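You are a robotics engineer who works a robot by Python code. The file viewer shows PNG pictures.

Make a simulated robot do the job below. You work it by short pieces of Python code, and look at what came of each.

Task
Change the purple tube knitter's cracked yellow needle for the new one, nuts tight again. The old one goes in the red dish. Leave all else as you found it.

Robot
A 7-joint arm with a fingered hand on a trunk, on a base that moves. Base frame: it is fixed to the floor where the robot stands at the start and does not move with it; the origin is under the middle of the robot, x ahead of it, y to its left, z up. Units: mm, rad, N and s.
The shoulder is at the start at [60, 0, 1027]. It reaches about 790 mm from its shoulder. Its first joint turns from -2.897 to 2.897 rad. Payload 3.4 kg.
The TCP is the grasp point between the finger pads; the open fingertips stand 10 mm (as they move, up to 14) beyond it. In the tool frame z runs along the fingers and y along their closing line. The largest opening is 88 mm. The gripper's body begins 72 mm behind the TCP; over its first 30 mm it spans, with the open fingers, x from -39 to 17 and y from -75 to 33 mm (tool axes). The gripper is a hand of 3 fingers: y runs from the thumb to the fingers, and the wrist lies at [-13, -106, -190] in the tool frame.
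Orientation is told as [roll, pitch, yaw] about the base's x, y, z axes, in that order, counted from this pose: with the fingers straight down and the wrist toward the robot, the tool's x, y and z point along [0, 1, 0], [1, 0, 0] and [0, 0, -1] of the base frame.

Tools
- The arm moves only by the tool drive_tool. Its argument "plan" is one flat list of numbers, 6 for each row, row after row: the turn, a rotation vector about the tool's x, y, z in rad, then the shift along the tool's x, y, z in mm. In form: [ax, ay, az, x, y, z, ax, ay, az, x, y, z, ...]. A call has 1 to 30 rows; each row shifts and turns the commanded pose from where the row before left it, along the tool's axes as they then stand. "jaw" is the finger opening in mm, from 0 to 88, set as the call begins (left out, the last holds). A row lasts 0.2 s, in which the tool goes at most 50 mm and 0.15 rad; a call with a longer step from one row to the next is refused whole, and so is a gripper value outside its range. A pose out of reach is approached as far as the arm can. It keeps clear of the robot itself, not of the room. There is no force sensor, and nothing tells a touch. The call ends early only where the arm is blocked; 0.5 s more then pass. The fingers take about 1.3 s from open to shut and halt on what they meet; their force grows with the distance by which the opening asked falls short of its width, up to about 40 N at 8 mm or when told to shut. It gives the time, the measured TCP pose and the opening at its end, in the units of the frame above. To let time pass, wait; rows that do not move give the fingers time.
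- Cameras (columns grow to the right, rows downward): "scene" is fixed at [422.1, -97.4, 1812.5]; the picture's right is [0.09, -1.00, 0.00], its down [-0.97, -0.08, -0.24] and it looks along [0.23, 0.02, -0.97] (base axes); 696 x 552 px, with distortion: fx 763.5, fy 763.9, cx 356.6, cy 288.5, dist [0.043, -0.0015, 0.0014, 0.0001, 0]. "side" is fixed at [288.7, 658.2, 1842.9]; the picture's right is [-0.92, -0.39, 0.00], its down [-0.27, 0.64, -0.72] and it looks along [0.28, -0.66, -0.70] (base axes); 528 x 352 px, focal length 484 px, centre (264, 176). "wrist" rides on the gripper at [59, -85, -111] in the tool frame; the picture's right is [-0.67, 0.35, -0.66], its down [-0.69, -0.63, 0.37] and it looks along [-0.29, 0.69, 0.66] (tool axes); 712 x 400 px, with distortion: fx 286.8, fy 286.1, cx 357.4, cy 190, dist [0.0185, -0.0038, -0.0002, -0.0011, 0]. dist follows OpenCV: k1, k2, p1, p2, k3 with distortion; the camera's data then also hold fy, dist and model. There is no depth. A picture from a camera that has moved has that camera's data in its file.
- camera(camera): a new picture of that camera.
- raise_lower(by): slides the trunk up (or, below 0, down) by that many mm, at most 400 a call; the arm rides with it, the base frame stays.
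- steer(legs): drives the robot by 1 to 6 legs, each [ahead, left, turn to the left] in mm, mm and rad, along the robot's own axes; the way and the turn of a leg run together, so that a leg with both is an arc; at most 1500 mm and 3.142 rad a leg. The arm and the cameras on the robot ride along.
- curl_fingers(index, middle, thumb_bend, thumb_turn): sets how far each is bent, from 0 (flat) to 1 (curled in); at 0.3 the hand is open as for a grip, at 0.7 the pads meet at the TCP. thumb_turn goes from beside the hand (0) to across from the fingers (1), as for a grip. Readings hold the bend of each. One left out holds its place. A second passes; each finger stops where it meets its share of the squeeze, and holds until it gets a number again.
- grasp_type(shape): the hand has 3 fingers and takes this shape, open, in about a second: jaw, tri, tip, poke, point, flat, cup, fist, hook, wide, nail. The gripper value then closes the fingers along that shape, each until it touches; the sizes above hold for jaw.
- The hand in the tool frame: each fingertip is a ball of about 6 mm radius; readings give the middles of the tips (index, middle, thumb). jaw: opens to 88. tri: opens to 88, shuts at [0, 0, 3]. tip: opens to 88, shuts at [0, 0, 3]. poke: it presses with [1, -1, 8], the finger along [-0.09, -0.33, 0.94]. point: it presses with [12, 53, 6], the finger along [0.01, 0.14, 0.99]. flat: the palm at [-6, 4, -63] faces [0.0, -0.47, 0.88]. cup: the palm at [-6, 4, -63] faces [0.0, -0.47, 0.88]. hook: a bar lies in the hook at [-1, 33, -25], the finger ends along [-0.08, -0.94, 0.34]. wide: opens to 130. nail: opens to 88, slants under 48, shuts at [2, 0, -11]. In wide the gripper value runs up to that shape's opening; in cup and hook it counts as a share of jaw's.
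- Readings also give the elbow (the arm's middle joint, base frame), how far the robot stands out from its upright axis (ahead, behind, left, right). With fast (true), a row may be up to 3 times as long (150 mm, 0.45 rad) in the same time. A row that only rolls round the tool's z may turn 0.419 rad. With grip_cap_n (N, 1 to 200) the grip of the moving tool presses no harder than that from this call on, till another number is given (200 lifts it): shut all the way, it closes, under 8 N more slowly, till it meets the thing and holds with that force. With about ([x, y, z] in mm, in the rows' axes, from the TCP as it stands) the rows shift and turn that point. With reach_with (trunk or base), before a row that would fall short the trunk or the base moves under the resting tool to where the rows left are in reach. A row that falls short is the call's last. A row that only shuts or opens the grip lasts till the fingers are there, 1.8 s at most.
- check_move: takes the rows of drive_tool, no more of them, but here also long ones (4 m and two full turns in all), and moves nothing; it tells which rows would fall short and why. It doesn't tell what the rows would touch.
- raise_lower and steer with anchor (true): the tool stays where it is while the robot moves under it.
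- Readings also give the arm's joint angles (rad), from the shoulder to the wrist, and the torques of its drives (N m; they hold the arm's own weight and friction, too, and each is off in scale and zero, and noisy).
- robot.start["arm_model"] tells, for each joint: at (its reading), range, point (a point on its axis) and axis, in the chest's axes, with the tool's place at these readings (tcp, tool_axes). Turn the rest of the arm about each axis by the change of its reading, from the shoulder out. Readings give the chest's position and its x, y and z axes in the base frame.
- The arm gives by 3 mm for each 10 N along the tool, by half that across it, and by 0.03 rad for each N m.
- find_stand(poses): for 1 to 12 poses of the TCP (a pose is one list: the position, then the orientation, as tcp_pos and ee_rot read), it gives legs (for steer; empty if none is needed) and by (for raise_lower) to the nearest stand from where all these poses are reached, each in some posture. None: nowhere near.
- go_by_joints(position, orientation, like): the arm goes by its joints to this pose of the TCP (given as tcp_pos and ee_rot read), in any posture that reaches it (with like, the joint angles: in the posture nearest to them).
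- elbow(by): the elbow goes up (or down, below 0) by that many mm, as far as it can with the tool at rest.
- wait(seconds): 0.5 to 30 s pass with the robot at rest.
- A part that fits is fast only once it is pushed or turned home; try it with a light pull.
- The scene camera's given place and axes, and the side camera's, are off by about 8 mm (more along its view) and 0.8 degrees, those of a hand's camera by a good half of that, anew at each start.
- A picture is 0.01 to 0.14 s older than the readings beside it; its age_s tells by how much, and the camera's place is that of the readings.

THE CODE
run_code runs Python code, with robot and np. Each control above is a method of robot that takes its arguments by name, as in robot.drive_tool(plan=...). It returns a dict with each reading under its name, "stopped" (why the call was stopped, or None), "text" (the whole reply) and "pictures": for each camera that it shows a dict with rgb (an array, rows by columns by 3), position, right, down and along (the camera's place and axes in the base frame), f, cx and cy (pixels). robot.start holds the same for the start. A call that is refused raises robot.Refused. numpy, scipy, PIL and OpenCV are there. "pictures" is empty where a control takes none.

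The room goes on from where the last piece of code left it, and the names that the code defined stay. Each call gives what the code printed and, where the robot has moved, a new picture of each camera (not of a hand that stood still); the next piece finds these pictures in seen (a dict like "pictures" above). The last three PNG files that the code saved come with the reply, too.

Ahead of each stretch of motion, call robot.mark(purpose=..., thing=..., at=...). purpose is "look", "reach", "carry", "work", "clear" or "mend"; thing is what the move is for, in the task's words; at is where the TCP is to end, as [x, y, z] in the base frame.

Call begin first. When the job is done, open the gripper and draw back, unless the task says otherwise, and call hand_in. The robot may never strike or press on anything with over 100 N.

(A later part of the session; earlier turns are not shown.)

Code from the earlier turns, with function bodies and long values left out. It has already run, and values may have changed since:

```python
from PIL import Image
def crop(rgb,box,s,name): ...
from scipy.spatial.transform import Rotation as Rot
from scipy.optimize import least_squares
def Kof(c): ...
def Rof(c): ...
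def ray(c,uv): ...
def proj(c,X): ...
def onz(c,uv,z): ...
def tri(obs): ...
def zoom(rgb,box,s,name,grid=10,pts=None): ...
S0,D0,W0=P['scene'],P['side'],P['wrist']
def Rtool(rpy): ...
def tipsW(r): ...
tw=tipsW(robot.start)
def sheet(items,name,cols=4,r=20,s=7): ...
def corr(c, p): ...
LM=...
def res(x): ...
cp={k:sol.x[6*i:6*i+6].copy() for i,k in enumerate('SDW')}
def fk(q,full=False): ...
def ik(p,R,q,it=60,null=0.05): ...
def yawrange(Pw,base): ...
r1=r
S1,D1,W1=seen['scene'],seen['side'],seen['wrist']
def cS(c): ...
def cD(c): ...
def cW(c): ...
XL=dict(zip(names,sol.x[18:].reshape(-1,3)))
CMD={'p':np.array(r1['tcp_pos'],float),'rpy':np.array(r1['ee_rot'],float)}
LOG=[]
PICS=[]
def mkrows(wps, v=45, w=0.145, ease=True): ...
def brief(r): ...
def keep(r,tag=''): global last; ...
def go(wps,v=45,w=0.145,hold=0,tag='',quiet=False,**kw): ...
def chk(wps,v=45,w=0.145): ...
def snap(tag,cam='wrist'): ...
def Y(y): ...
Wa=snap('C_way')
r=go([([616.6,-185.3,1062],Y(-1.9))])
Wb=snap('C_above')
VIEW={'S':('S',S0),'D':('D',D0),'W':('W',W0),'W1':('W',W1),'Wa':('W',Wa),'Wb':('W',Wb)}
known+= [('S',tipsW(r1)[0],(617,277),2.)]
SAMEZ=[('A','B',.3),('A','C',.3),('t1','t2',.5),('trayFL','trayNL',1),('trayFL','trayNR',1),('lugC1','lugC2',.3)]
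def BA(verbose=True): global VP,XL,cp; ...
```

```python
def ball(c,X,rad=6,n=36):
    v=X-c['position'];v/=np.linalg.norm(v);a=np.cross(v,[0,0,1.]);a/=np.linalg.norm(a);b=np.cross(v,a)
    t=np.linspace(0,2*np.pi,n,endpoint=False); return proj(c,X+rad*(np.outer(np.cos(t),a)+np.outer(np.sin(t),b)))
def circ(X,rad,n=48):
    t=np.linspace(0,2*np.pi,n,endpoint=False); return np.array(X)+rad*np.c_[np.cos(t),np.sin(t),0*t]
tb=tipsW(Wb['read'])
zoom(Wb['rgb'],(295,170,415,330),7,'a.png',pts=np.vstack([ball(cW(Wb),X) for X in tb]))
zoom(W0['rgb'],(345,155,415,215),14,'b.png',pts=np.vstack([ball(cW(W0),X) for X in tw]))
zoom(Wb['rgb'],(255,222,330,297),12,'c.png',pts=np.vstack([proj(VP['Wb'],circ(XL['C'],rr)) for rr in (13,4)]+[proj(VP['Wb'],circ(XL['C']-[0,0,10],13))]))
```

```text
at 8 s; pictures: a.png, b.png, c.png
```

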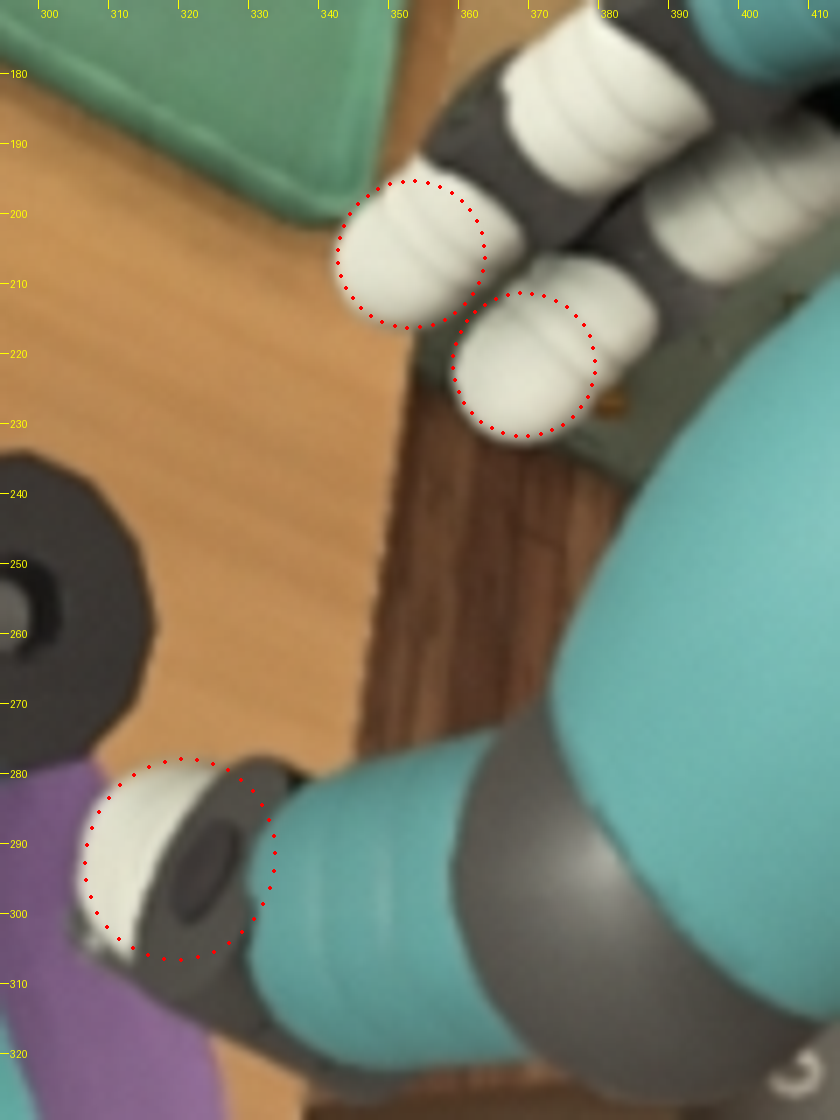

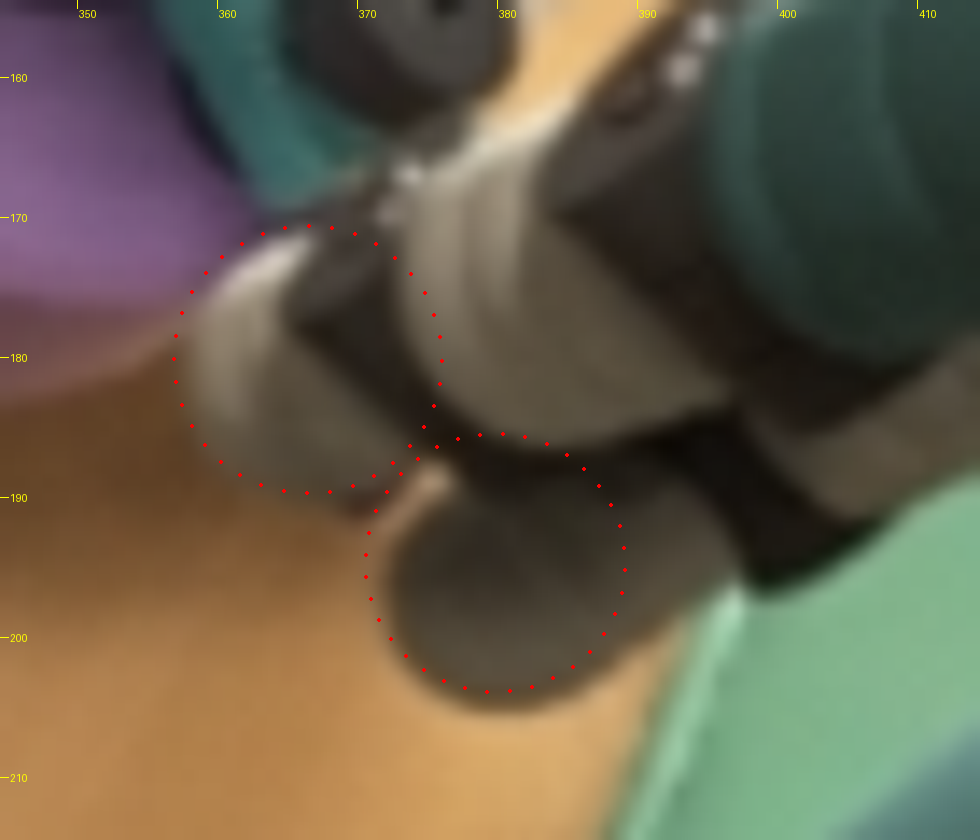

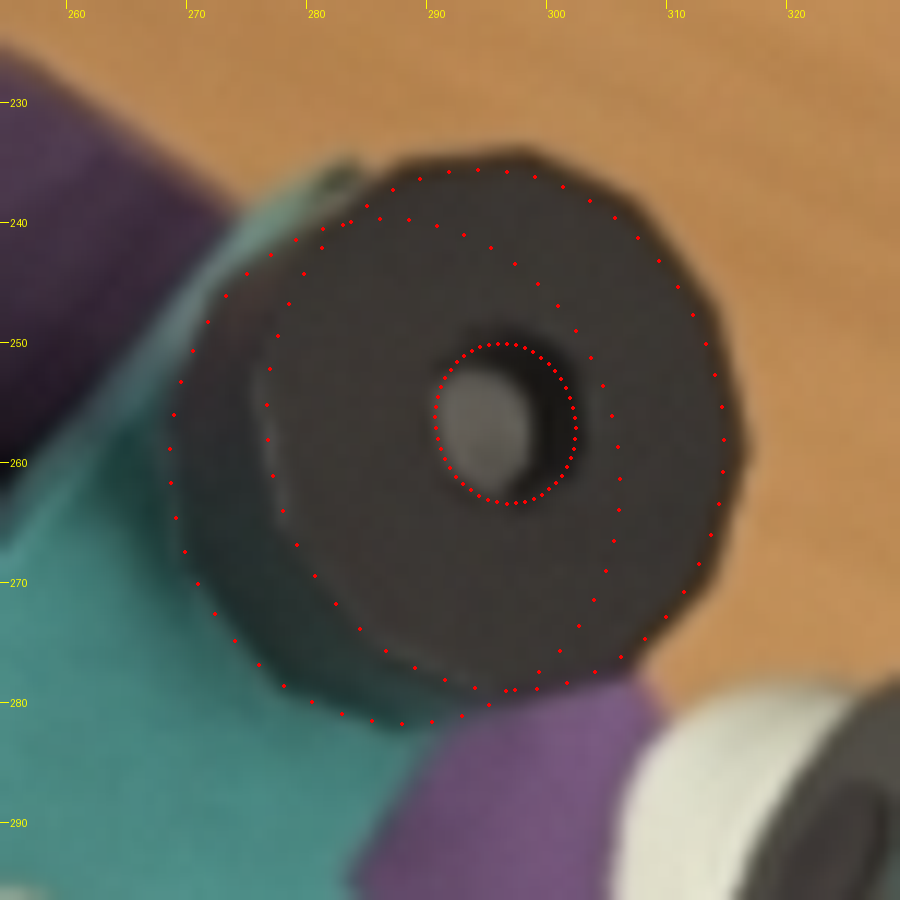

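```python
known+=[('Wb',tb[0],(353.2,205.8),.6),('Wb',tb[1],(369.2,222),.6),('Wb',tb[2],(319.5,292.5),1.)]
def totool(c,X,rd=None):
    rd=rd or c['read']; return (np.array(X)-rd['tcp_pos'])@Rtool(rd['ee_rot'])
def toolray(c,uv,axis,val):
    o,v=ray(cW(c),uv); o=totool(c,o); v=v@Rtool(c['read']['ee_rot']); return o+v*(val-o[axis])/v[axis]
for nm,uv,x in [('thumb nail',(307,304),3),('thumb j axle',(324,294),8),('thumb j outer',(338,326),3),('thumb prox outer',(360,322),1),('thumb j2 outer',(392,327),1),('idx j outer',(360,183),8)]:
    print(nm,toolray(Wb,uv,0,x))
zoom(Wb['rgb'],(50,270,320,400),4,'a.png')
zoom(Wa['rgb'],(0,130,180,350),5,'b.png')
zoom(seen['side']['rgb'],(230,100,330,200),10,'c.png')
```

```text
thumb nail [  3.    -34.808   2.528]
thumb j axle [  8.    -36.094 -16.883]
thumb j outer [  3.    -46.179 -26.272]
thumb prox outer [  1.    -44.162 -34.238]
thumb j2 outer [  1.    -46.614 -49.044]
idx j outer [ 8.    44.793  4.249]
at 8 s; pictures: a.png, b.png, c.png
```

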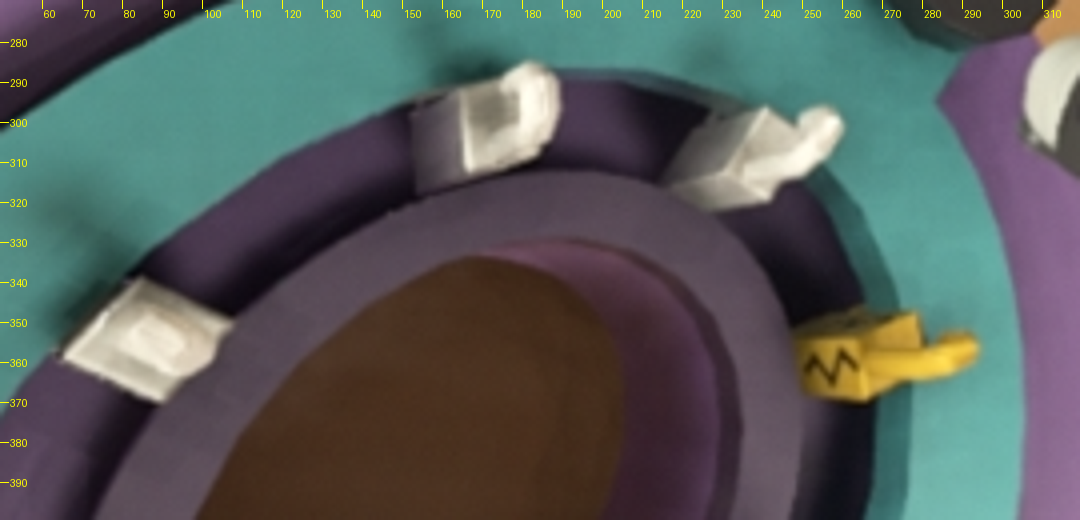

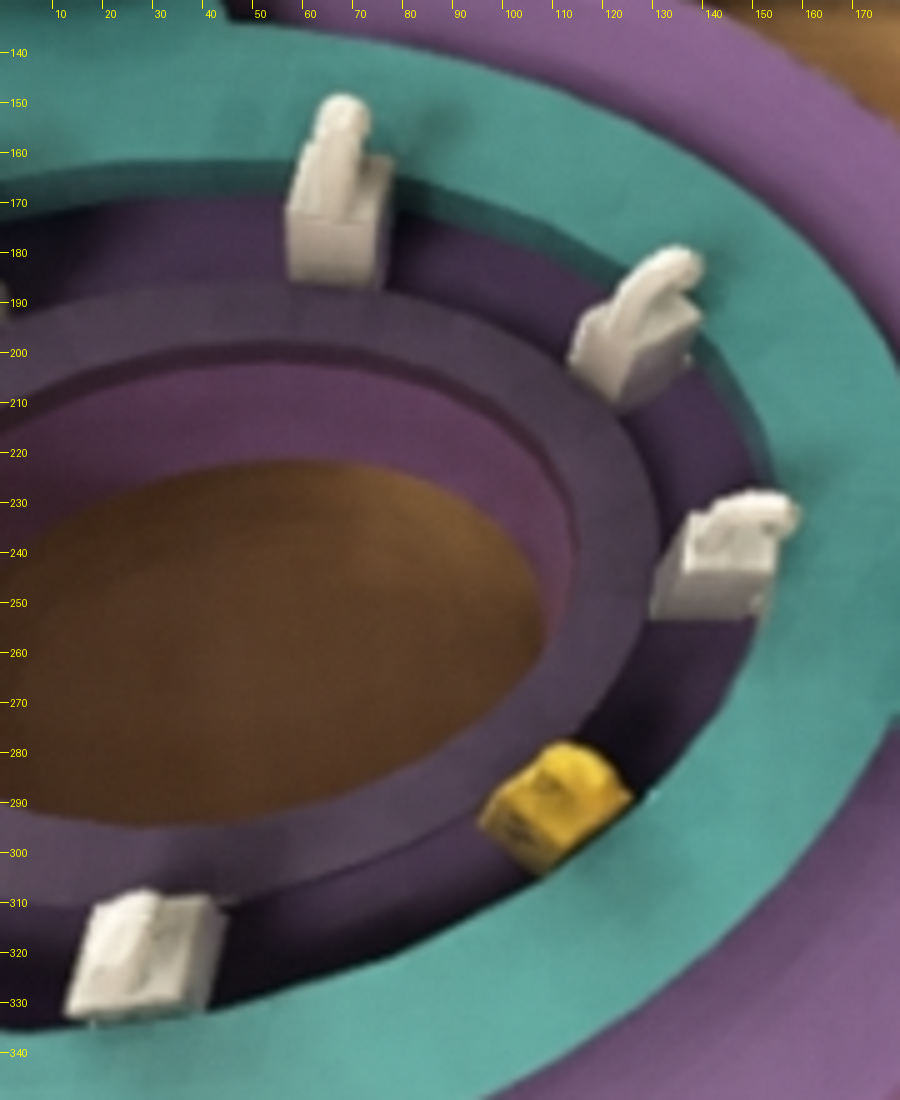

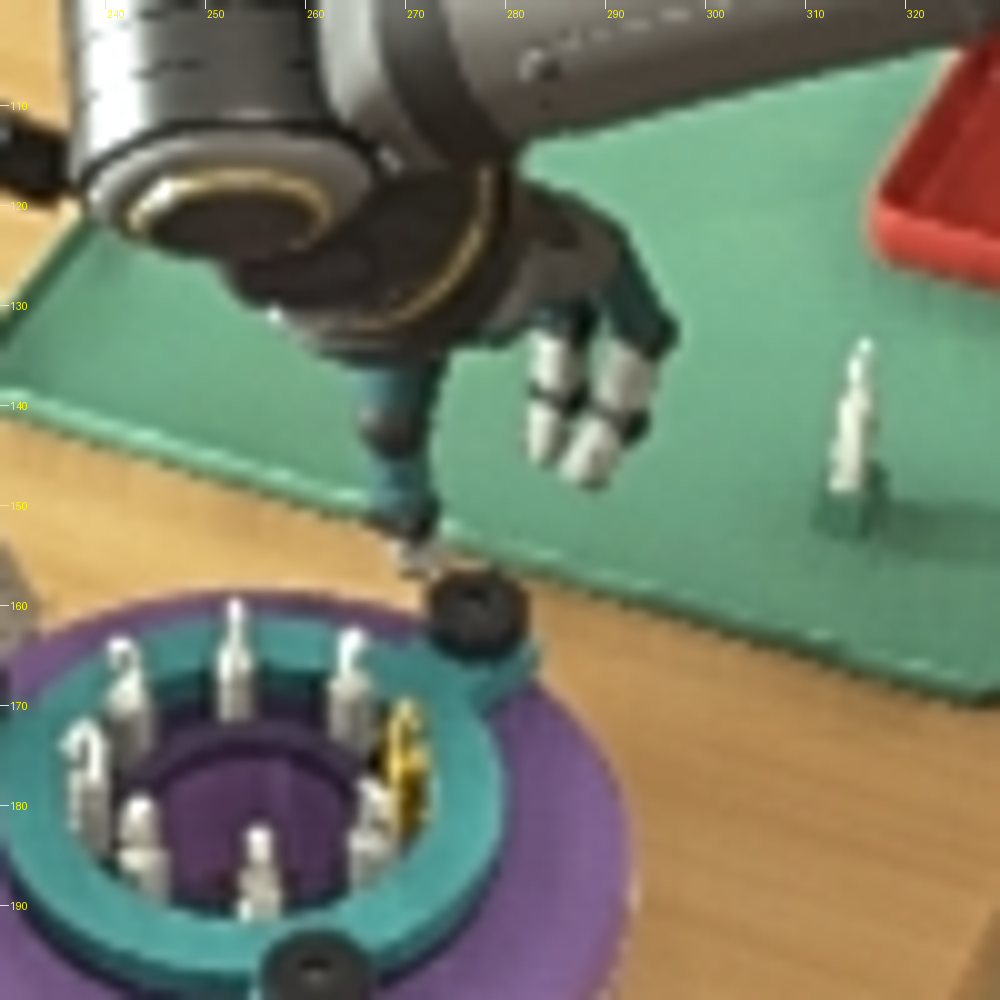

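```python
ctr=(XL['A']+XL['B']+XL['C'])/3; print(ctr,[np.linalg.norm(XL[k]-ctr) for k in 'ABC'],[np.degrees(np.arctan2(*(XL[k]-ctr)[1::-1])) for k in 'ABC'])
def pol(X): d=X-ctr; return np.round([np.hypot(d[0],d[1]),np.degrees(np.arctan2(d[1],d[0])),X[2]],1)
def T(**o):
    X,e=tri([(VP[k],uv) for k,uv in o.items()]); print(np.round(X,1),pol(X),e); return X
T(Wb=(255.5,300),Wa=(152,230.5),W1=(143,113.5),D=(264.7,163.5))
T(Wb=(290,356),Wa=(116,281),W1=(101.5,109),D=(270,170.5))
T(Wb=(184,289),Wa=(134.5,182),W1=(166,99),D=(253,160.5))
T(Wb=(279,347.5),Wa=(125.5,289),W1=(106.5,121.5))
T(Wb=(241,319),Wa=(136.5,243.5))
T(Wb=(230.5,312.5),Wa=(138,232))
T(Wb=(241,296),Wa=(155,231))
for z in (1015,1017,1019): print([pol(onz(VP['Wb'],uv,z)) for uv in [(279,347.5),(265,355.5),(266,369.5)]])
for uv in [(276,390),(305,390),(180,287),(235,297)]: print(pol(onz(VP['Wb'],uv,1004.1)))
```

```text
[ 652.062 -116.824 1018.935] [np.float64(77.9749400929977), np.float64(78.05878492370779), np.float64(77.97604260057467)] [np.float64(6.151519487907856), np.float64(126.18616215090783), np.float64(-113.77780060457268)]
[ 641.3 -155.5 1027.4] [  40.2 -105.5 1027.4] [array([-1.6,  3.5]), array([-0.5,  0.6]), array([1., 1.]), array([ 0.1, -0.5])]
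[ 618.  -136.2 1028.6] [  39.2 -150.4 1028.6] [array([-2.9,  1.3]), array([-0.1,  1.2]), array([-0. , -0.2]), array([ 0.3, -0.4])]
[ 672.3 -153.  1027.1] [  41.4  -60.8 1027.1] [array([-0.7,  3.3]), array([-0.2,  0.4]), array([1.5, 0.5]), array([ 0.1, -0.1])]
[ 616.3 -141.2 1015.6] [  43.3 -145.7 1015.6] [array([ 0.8, -1.2]), array([ 0.3, -3.5]), array([-2.7,  0.2])]
[ 639.2 -150.2 1011.5] [  35.8 -111.1 1011.5] [array([ 0.1, -0.1]), array([-0.1,  0. ])]
[ 645.7 -151.9 1012.6] [  35.6 -100.2 1012.6] [array([ 0.1, -0.2]), array([-0.2,  0. ])]
[ 644.  -159.9 1014.6] [  43.9 -100.6 1014.6] [array([-0. ,  0.1]), array([ 0.1, -0. ])]
[array([  43. , -146.3, 1015. ]), array([  35. , -146.4, 1015. ]), array([  34.4, -156.6, 1015. ])]
[array([  42. , -145.7, 1017. ]), array([  34.1, -145.7, 1017. ]), array([  33.5, -156. , 1017. ])]
[array([  41.1, -145.1, 1019. ]), array([  33.3, -144.9, 1019. ]), array([  32.5, -155.4, 1019. ])]
[  45.9 -172.9 1004.1]
[  63.9 -173.7 1004.1]
[  46.1  -66.4 1004.1]
[  44.9 -101.2 1004.1]
at 8 s; pictures: none, as the robot has not moved
```

```python
S2,D2=seen['scene'],seen['side']
zoom(S2['rgb'],(405,260,505,335),11,'a.png',pts=proj(cS(S2),tb))
zoom(Wb['rgb'],(330,110,500,250),6,'b.png',pts=proj(cW(Wb),tb))
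zoom(D2['rgb'],(255,115,305,165),20,'c.png',pts=proj(cD(D2),tb))
```

```text
at 8 s; pictures: a.png, b.png, c.png
```

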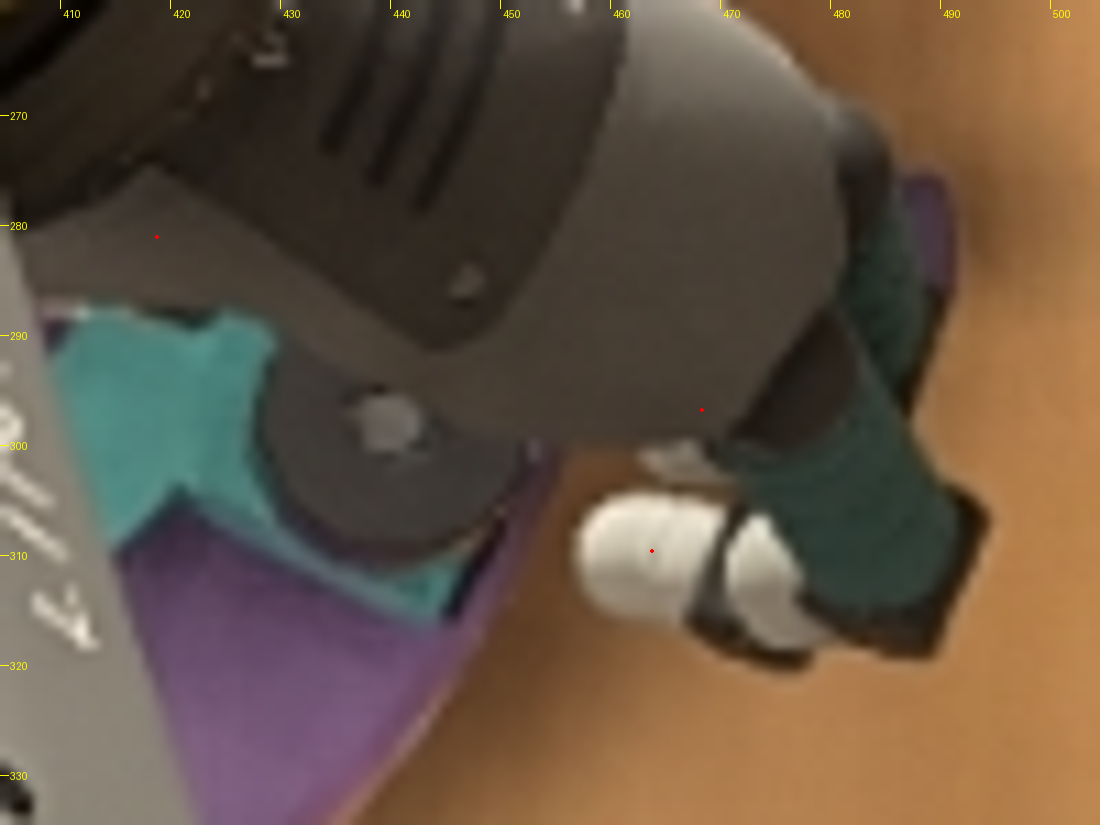

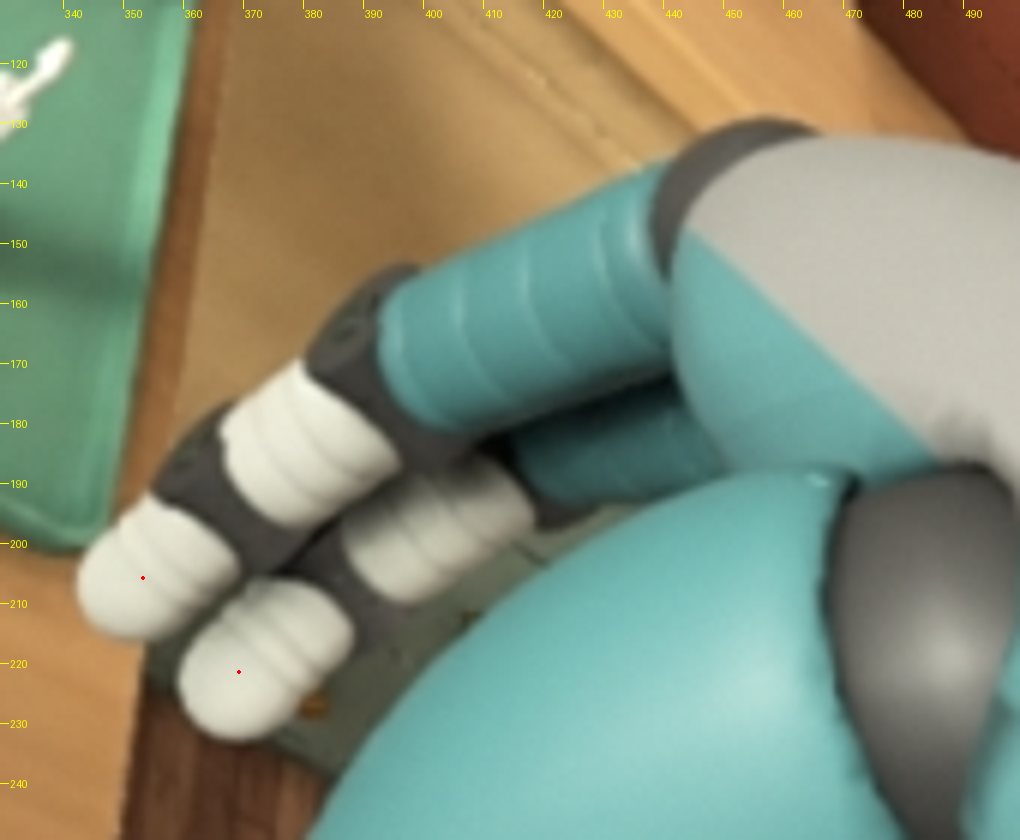

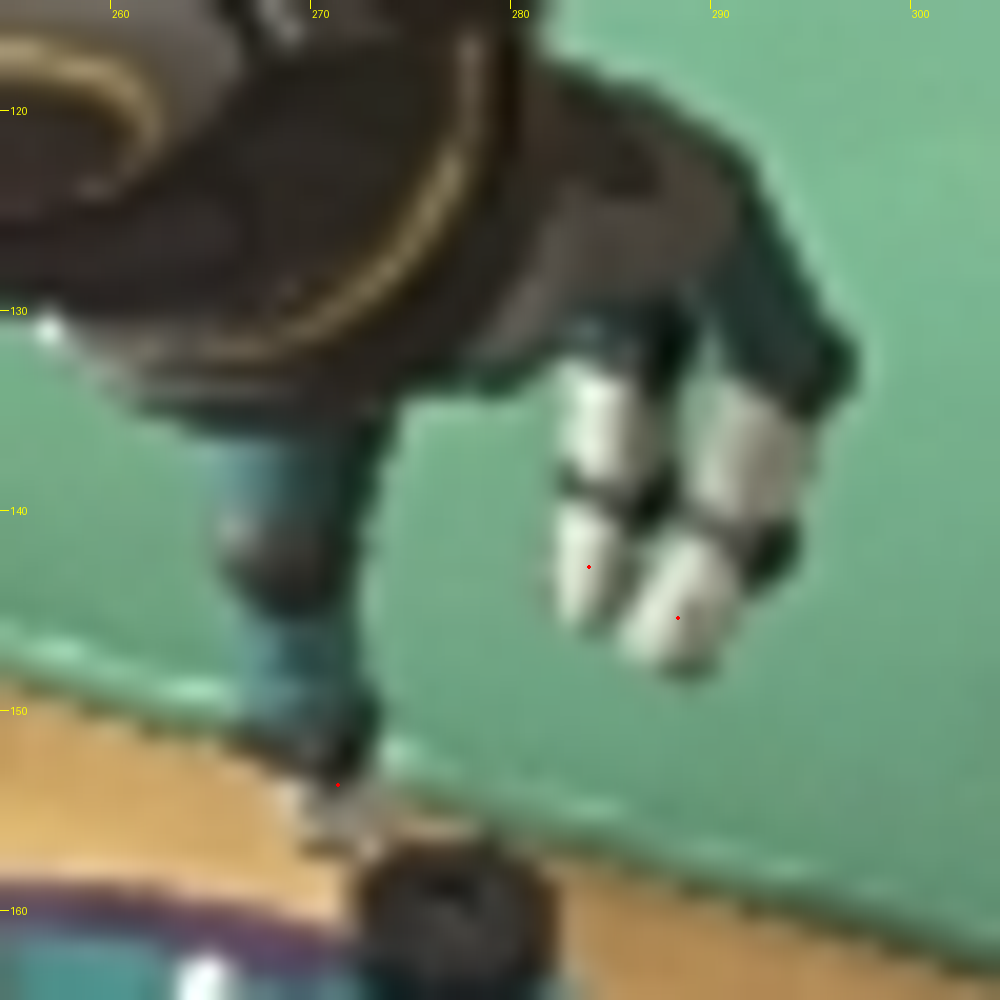

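```python
OFF=np.array([-1.85,0.1,0])
BIAS=np.array([1.0,-0.4,-0.6])   # reading - command
def at(xy,z,yaw,off=OFF):
    p=np.array([xy[0],xy[1],z])-Rtool(Y(yaw))@off-BIAS
    return (p,Y(yaw))
def arc(xy,z0,z1,y0,y1,step=0.145,off=OFF):
    n=int(np.ceil(abs(y1-y0)/step))
    return [at(xy,z0+(z1-z0)*i/n,y0+(y1-y0)*i/n,off) for i in range(1,n+1)]
print(chk([at(XL['C'],1036,-2.6),at(XL['C'],1018,-2.6),at(XL['C'],1018,0.4)],v=100,w=0.3))
r=go([at(XL['C'],1036,-2.6)],jaw=37)
Wc_=snap('C_low')
print(r['text'])
c=cW(Wc_)
zoom(Wc_['rgb'],(230,170,400,340),6,'a.png',pts=np.vstack([proj(c,circ(XL['C'],rr)) for rr in (13.7,4.2)]+[proj(c,circ(XL['C']-[0,0,10],13.7))]))
```

```text
every row is in reach
fingertips at the last pose, as now bent (base frame): [[642.0, -172.0, 1014.0], [647.0, -185.0, 1015.0], [595.0, -198.0, 1016.0]]
t 9.3 tcp [623.6, -189.6, 1035.7] rot [-0.003, 0.0, -2.602] err [ 2.9 -0.3 -0.9] [-0.003  0.    -0.002] gap 36.0 stop None
t: 9.3
tcp_pos: [623.6, -189.6, 1035.7]
ee_rot: [-0.003, 0.0, -2.602]
finger_gap: 36.0
shape: jaw
bend: [0.53, 0.53, 0.54, 1.0]
fingertips: [[4.7, 23.6, 2.9], [-9.5, 24.2, 2.9], [-0.5, -24.9, 1.6]]
joint angles: [0.035, 0.525, 0.206, 1.386, -0.33, 1.847, 2.784]
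joint torques: [0.35, -7.51, 0.66, -6.6, -0.06, 0.44, 0.04]
elbow: [407.7, -176.1, 1291.6]
joints allow a turn about the tool's z of: [0.349, -2.269]
trunk travel left (down, up): [-560.0, 30.0]
robot x, y, heading: [185.0, -173.2, -0.004]
stands out: [576.0, 270.0, 276.0, 275.0]
chest position: [186.6, -173.9, 1087.2]
chest axes: [[1.0, -0.0036, 0.0], [0.0036, 1.0, -0.0005], [0.0, 0.0005, 1.0]]
at 9 s; pictures: scene, wrist, side, a.png
```

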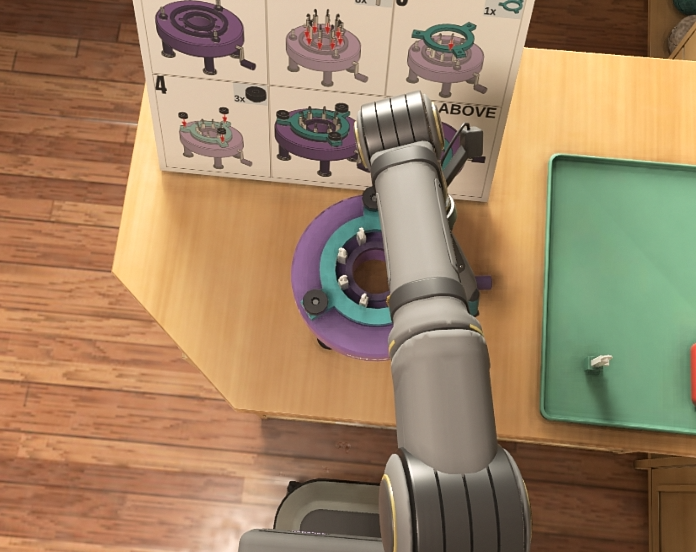

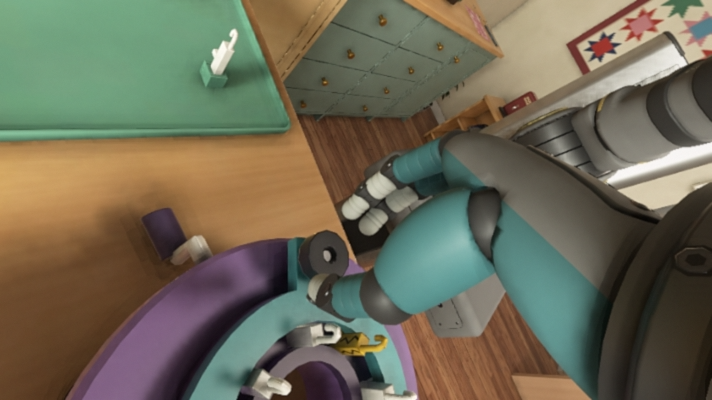

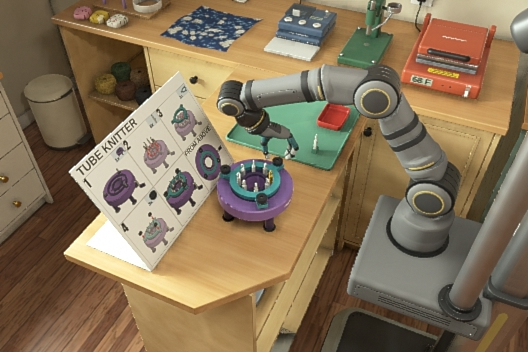

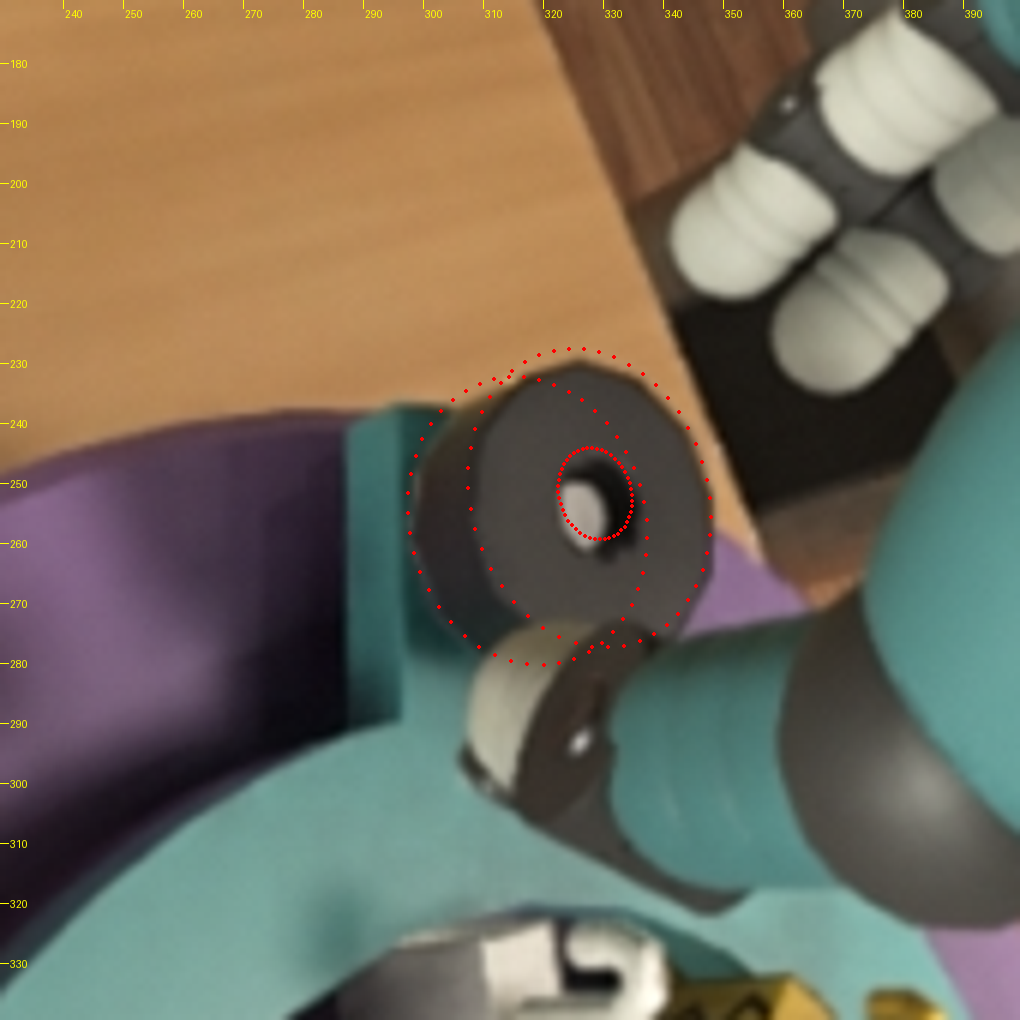

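```python
from scipy.ndimage import map_coordinates, gaussian_filter
from scipy.optimize import minimize
def camtool(c):
    # corrected wrist camera placed by the commanded pose (+BIAS)
    c2=cW(c); rd=c['read']; Rr=Rtool(rd['ee_rot'])
    return Rr.T@(c2['position']-rd['tcp_pos']), Rof(c2)@Rr
CT=[camtool(c) for c in PICS]; print([a for a,b in CT])
def wcam(c,mode='cmd'):
    pc,Rc=CT0
    if mode=='cmd': p,R=c['cmd'][0]+BIAS,Rtool(c['cmd'][1])
    else: p,R=np.array(c['read']['tcp_pos']),Rtool(c['read']['ee_rot'])
    d=dict(c); d['position']=p+R@pc; d['right'],d['down'],d['along']=Rc@R.T; return d
CT0=(np.mean([a for a,b in CT],0),Rot.from_matrix([b for a,b in CT]).mean().as_matrix())
def grads(rgb,s=0.8):
    im=np.sqrt(rgb.astype(float))
    return [np.stack([gaussian_filter(im[...,k],s,order=o) for k in range(3)]) for o in ((0,1),(1,0))]
def edgescore(G,c,P,Tn,cap=1.2):
    uv=proj(c,P); t=proj(c,P+Tn*0.2)-uv; t/=np.linalg.norm(t,axis=1)[:,None]+1e-9
    g=0
    for k in range(3):
        gx=map_coordinates(G[0][k],uv.T[::-1],order=1); gy=map_coordinates(G[1][k],uv.T[::-1],order=1)
        g=g+(gx*t[:,1]-gy*t[:,0])**2
    return np.tanh(np.sqrt(g)/cap).mean()
def polyedges(V,n=6,closed=True):
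    V=np.array(V,float); W=np.roll(V,-1,0)
    if not closed: V,W=V[:-1],W[:-1]
    f=(np.arange(n)+.5)/n
    P=(V[:,None]+(W-V)[:,None]*f[None,:,None]).reshape(-1,3); Tn=np.repeat((W-V)/np.linalg.norm(W-V,axis=1)[:,None],n,0); return P,Tn
def ngon(X,rad,n,a=0):
    t=a+np.arange(n)*2*np.pi/n; return np.array(X)+rad*np.c_[np.cos(t),np.sin(t),0*t]
NR,NH,HR=14.0,10.0,4.3
def nutmodel(c,X,a,R=None,H=None):
    R=R or NR;H=H or NH
    P1,T1=polyedges(ngon(X,R,12,a)); P2,T2=polyedges(ngon(X,HR,24,a),1); P3,T3=polyedges(ngon(X-np.array([0,0,H]),R,12,a))
    nrm=np.c_[T3[:,1],-T3[:,0]]; vis=((c['position'][:2]-P3[:,:2])*nrm).sum(1)>0
    return np.vstack([P1,P2,P3[vis]]),np.vstack([T1,T2,T3[vis]])
def fitnut(c,X0,name=None,rng=3,freez=False):
    G=grads(c['rgb']); X0=np.array(X0,float); best=[]
    for dx in np.arange(-rng,rng+.1,1):
        for dy in np.arange(-rng,rng+.1,1):
            for a in (0,.17,.35): best.append((edgescore(G,c,*nutmodel(c,X0+[dx,dy,0],a)),dx,dy,a))
    best.sort(reverse=True); out=[]
    for b in best[:4]:
        x0=np.r_[b[1:3],b[3]*10,0]
        f=lambda x:-edgescore(G,c,*nutmodel(c,X0+[x[0],x[1],x[3]*freez],x[2]/10))
        s=minimize(f,x0,method='Nelder-Mead',options=dict(initial_simplex=np.vstack([x0,x0+np.eye(4)*.6]),xatol=.02,fatol=1e-4)); out.append((s.fun,s.x))
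    f,x=min(out,key=lambda t:t[0]); X=X0+[x[0],x[1],x[3]*freez]
    if name:
        u,v=proj(c,X)[0].astype(int); zoom(c['rgb'],(u-55,v-50,u+55,v+50),8,name,pts=proj(c,nutmodel(c,X,x[2]/10)[0]))
    print('nut',np.round(X,2),'ang',round(np.degrees(x[2]/10)%30,1),'score',round(-f,3)); return X
for c,n in zip(PICS,'abc'):
    fitnut(wcam(c,'read'),XL['C']); fitnut(wcam(c),XL['C'],n+'.png')
for tag,rd,p,rpy in LOG:
    pf,Rf=fk(np.array(rd['joint angles'])); Rc=np.array(rd['chest axes']).T
    print(np.array(rd['tcp_pos'])-p, Rc@pf+[185.5,-173.8,1086.7]-p, np.array(rd['chest position']))
```

```text
[array([  56.493,  -81.767, -110.389]), array([  57.25 ,  -81.866, -110.037]), array([  55.878,  -81.012, -110.207])]
nut [ 621.75 -188.78 1018.91] ang 13.8 score 0.67
nut [ 621.3  -189.97 1018.91] ang 14.8 score 0.67
nut [ 619.46 -189.1  1018.91] ang 11.5 score 0.759
nut [ 620.23 -187.98 1018.91] ang 11.7 score 0.762
nut [ 621.27 -187.06 1018.91] ang 19.5 score 0.696
nut [ 618.84 -187.26 1018.91] ang 11.6 score 0.697
[ 1.6  0.5 -0.8] [ 1.57   0.502 -0.721] [ 185.5 -173.  1086.1]
[ 0.5 -1.3 -0.4] [ 0.615  0.131 -1.037] [ 185.9 -172.9 1086.1]
[ 2.938 -0.286 -0.9  ] [1.908 0.872 0.322] [ 186.6 -173.9 1087.2]
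at 9 s; pictures: a.png, b.png, c.png
```

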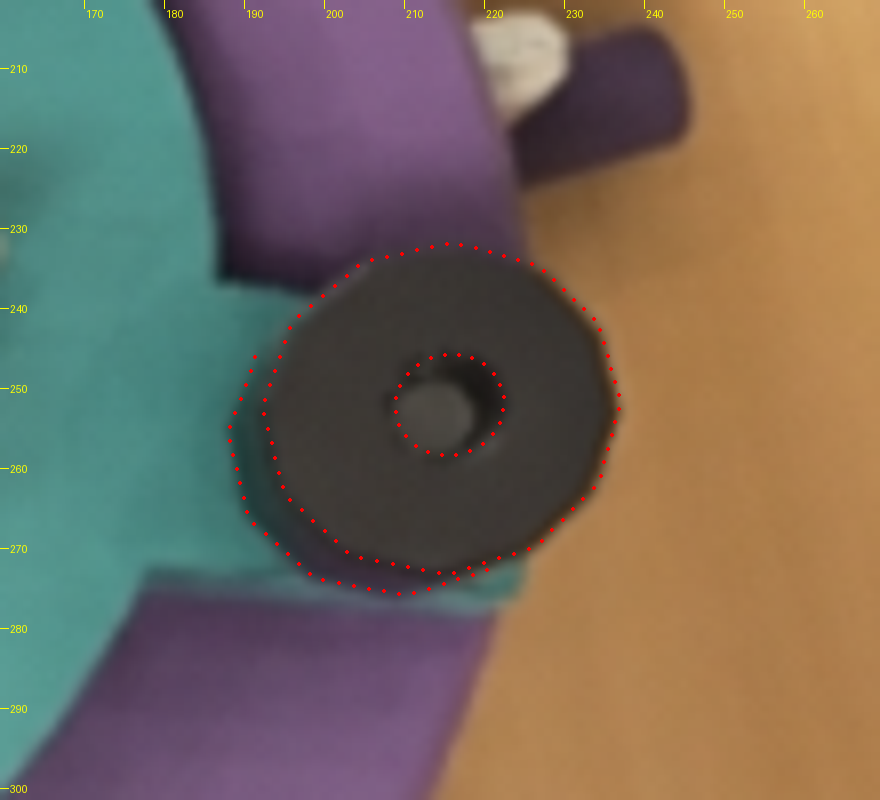

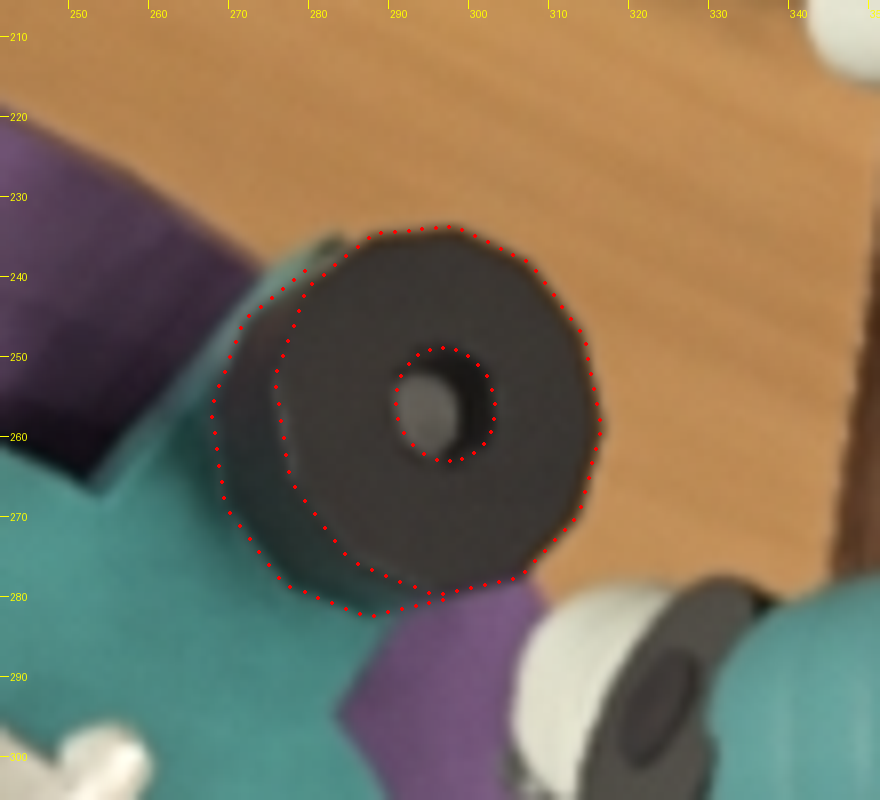

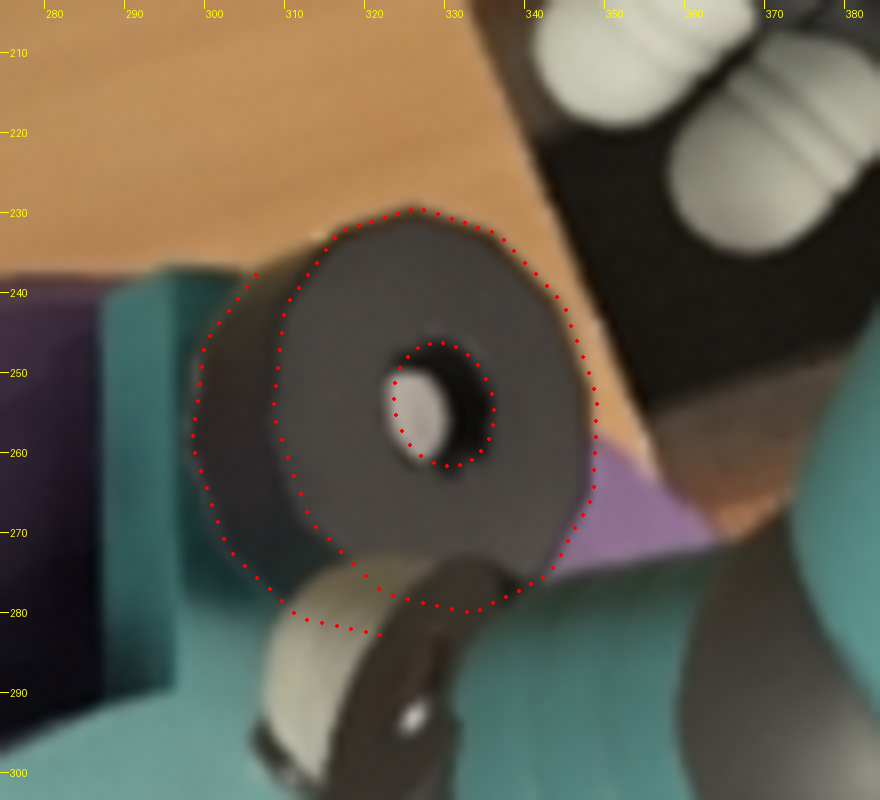

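```python
for c in PICS: fitnut(cW(c),XL['C']); fitnut(cW(c),XL['C']+[0,0,1.5])
NC=np.array([620.3,-187.7])
robot.mark(purpose='reach',thing='right nut',at=[620,-188,1019])
r=go([at(NC,1019,-2.6)],v=10)
r=go([],hold=1,jaw=0,grip_cap_n=30)
print(r['text'])
c=snap('C_grip')
X=fitnut(wcam(c),[*NC,1019.5],'a.png')
zoom(c['rgb'],(250,170,420,400),4,'b.png')
```

```text
nut [ 621.35 -189.06 1018.91] ang 14.4 score 0.669
nut [ 621.18 -188.57 1020.41] ang 13.6 score 0.671
nut [ 620.58 -189.03 1018.91] ang 11.6 score 0.76
nut [ 621.25 -188.46 1020.41] ang 12.2 score 0.757
nut [ 620.68 -186.69 1018.91] ang 19.4 score 0.696
nut [ 621.97 -186.67 1020.41] ang 17.8 score 0.695
t 10.2 tcp [622.2, -189.6, 1018.7] rot [-0.003, 0.0, -2.602] err [ 1.9 -0.8 -0.9] [-0.003  0.    -0.002] gap 36.0 stop None
t 12.2 tcp [622.3, -189.6, 1018.4] rot [-0.002, 0.002, -2.599] err [ 2.  -0.8 -1.2] [-0.002  0.002  0.001] gap 18.2 stop None
t: 12.2
tcp_pos: [622.3, -189.6, 1018.4]
ee_rot: [-0.002, 0.002, -2.599]
finger_gap: 18.2
shape: jaw
bend: [0.62, 0.63, 0.6, 1.0]
fingertips: [[1.6, 14.9, 3.4], [-10.2, 15.6, 3.2], [-0.4, -16.7, 2.4]]
joint angles: [0.035, 0.539, 0.201, 1.422, -0.332, 1.796, 2.793]
joint torques: [1.32, -8.17, 0.4, -5.3, -0.13, 0.85, 0.03]
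elbow: [410.8, -175.1, 1292.3]
joints allow a turn about the tool's z of: [0.873, -2.269]
trunk travel left (down, up): [-560.0, 30.0]
robot x, y, heading: [185.0, -173.2, -0.004]
stands out: [576.0, 270.0, 276.0, 275.0]
chest position: [186.9, -173.7, 1087.2]
chest axes: [[1.0, -0.0037, -0.0003], [0.0037, 1.0, -0.0007], [0.0003, 0.0007, 1.0]]
nut [ 619.01 -186.51 1019.5 ] ang 4.1 score 0.588
at 12 s; pictures: scene, wrist, side, a.png, b.png
```

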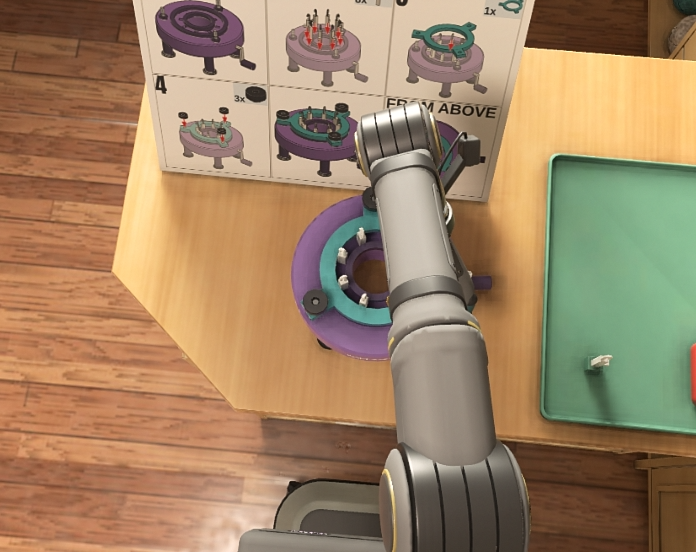

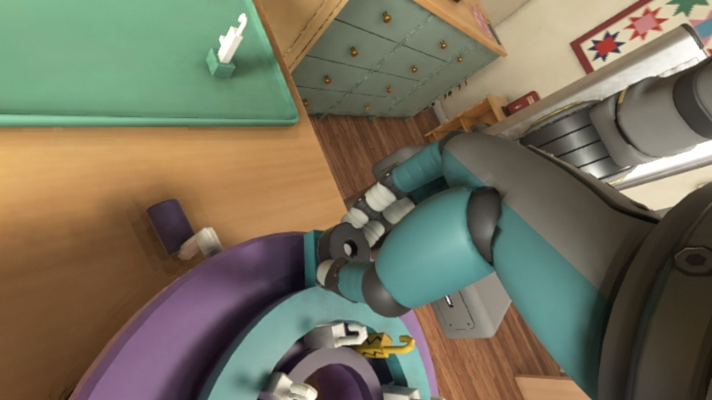

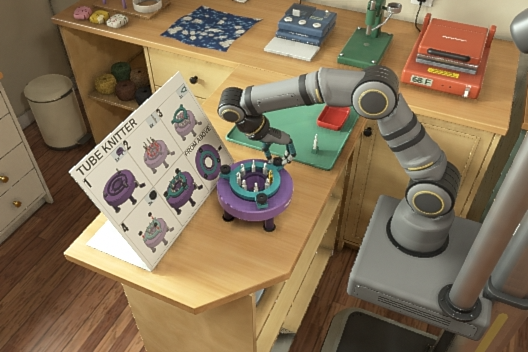

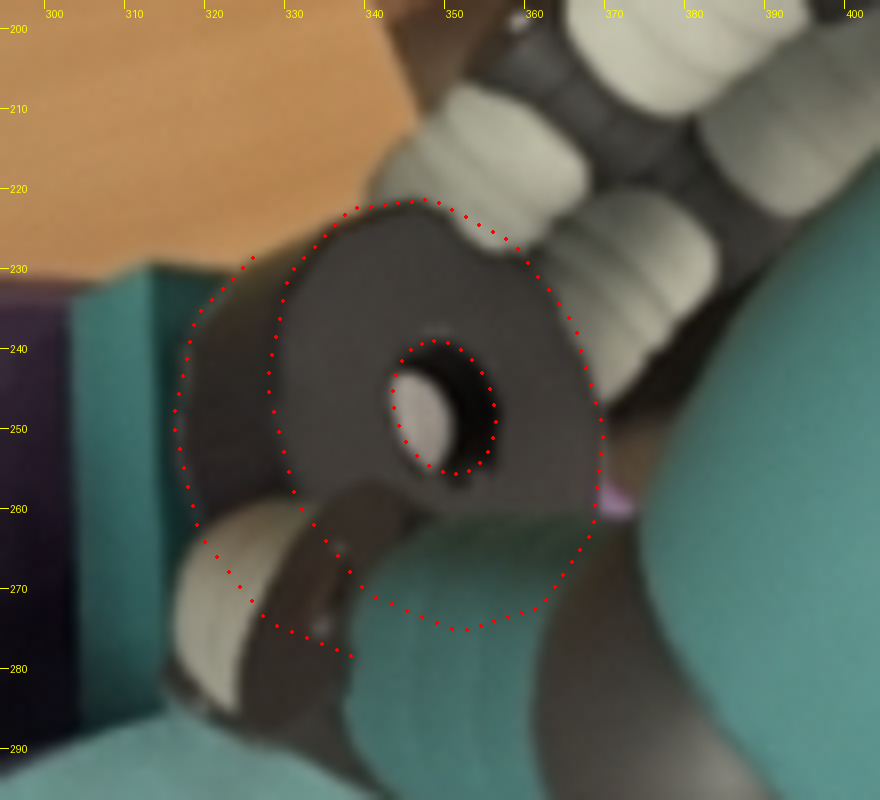

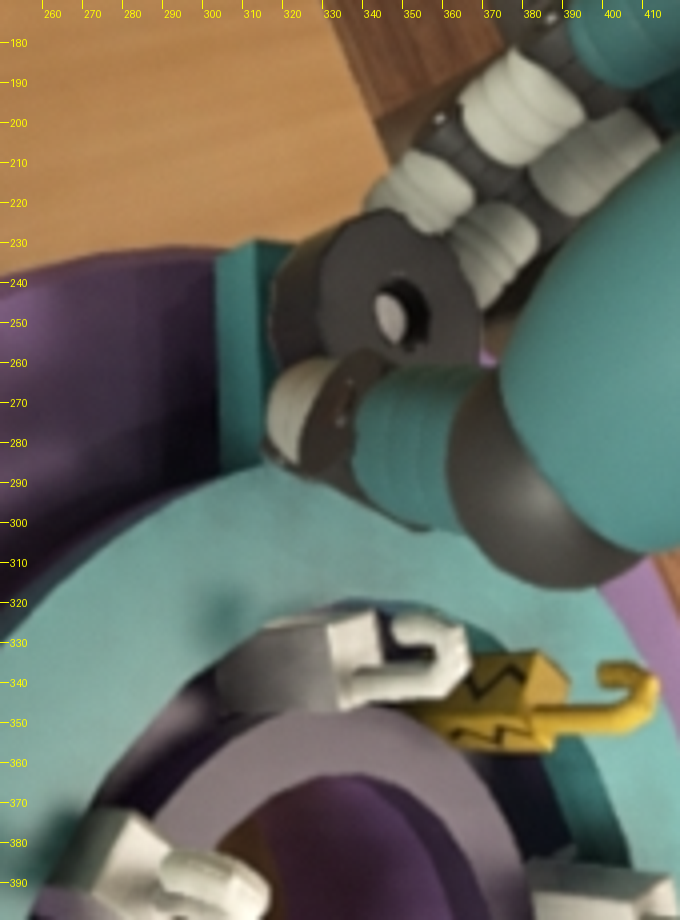

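```python
robot.mark(purpose='work',thing='right nut',at=[620,-188,1020])
r=go(arc(NC,1019,1019.1,-2.6,-2.2,0.1))
print(r['text'])
c=snap('C_t1')
X=fitnut(wcam(c),[*NC,1019.5],'a.png')
S=robot.camera(camera='scene')['pictures']['scene']
def blend(a,b,box,s,name):
    d=np.abs(a.astype(int)-b.astype(int)).sum(2).clip(0,255).astype(np.uint8)
    zoom(np.dstack([d]*3),box,s,name)
blend(S['rgb'],S0['rgb'],(270,170,510,380),4,'b.png')
```

```text
t 13.3 tcp [623.4, -188.9, 1019.3] rot [-0.001, 0.003, -2.203] err [ 2.5 -0.6 -0.4] [-0.001  0.003 -0.003] gap 17.5 stop None
t: 13.3
tcp_pos: [623.4, -188.9, 1019.3]
ee_rot: [-0.001, 0.003, -2.203]
finger_gap: 17.5
shape: jaw
bend: [0.62, 0.63, 0.59, 1.0]
fingertips: [[3.6, 15.4, 2.7], [-9.9, 13.3, 1.9], [0.2, -17.0, 1.7]]
joint angles: [0.007, 0.438, 0.243, 1.578, -0.501, 1.66, 2.529]
joint torques: [-0.9, -8.01, 1.44, -6.15, -0.13, 0.52, -0.09]
elbow: [390.5, -167.2, 1309.8]
joints allow a turn about the tool's z of: [1.222, -1.92]
trunk travel left (down, up): [-560.0, 30.0]
robot x, y, heading: [185.0, -173.3, -0.004]
stands out: [563.0, 270.0, 276.0, 275.0]
chest position: [186.5, -173.9, 1087.1]
chest axes: [[1.0, -0.0038, 0.0001], [0.0038, 1.0, -0.0005], [-0.0001, 0.0005, 1.0]]
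nut [ 619.96 -187.77 1019.5 ] ang 0.1 score 0.569
at 13 s; pictures: scene, wrist, side, a.png, b.png
```

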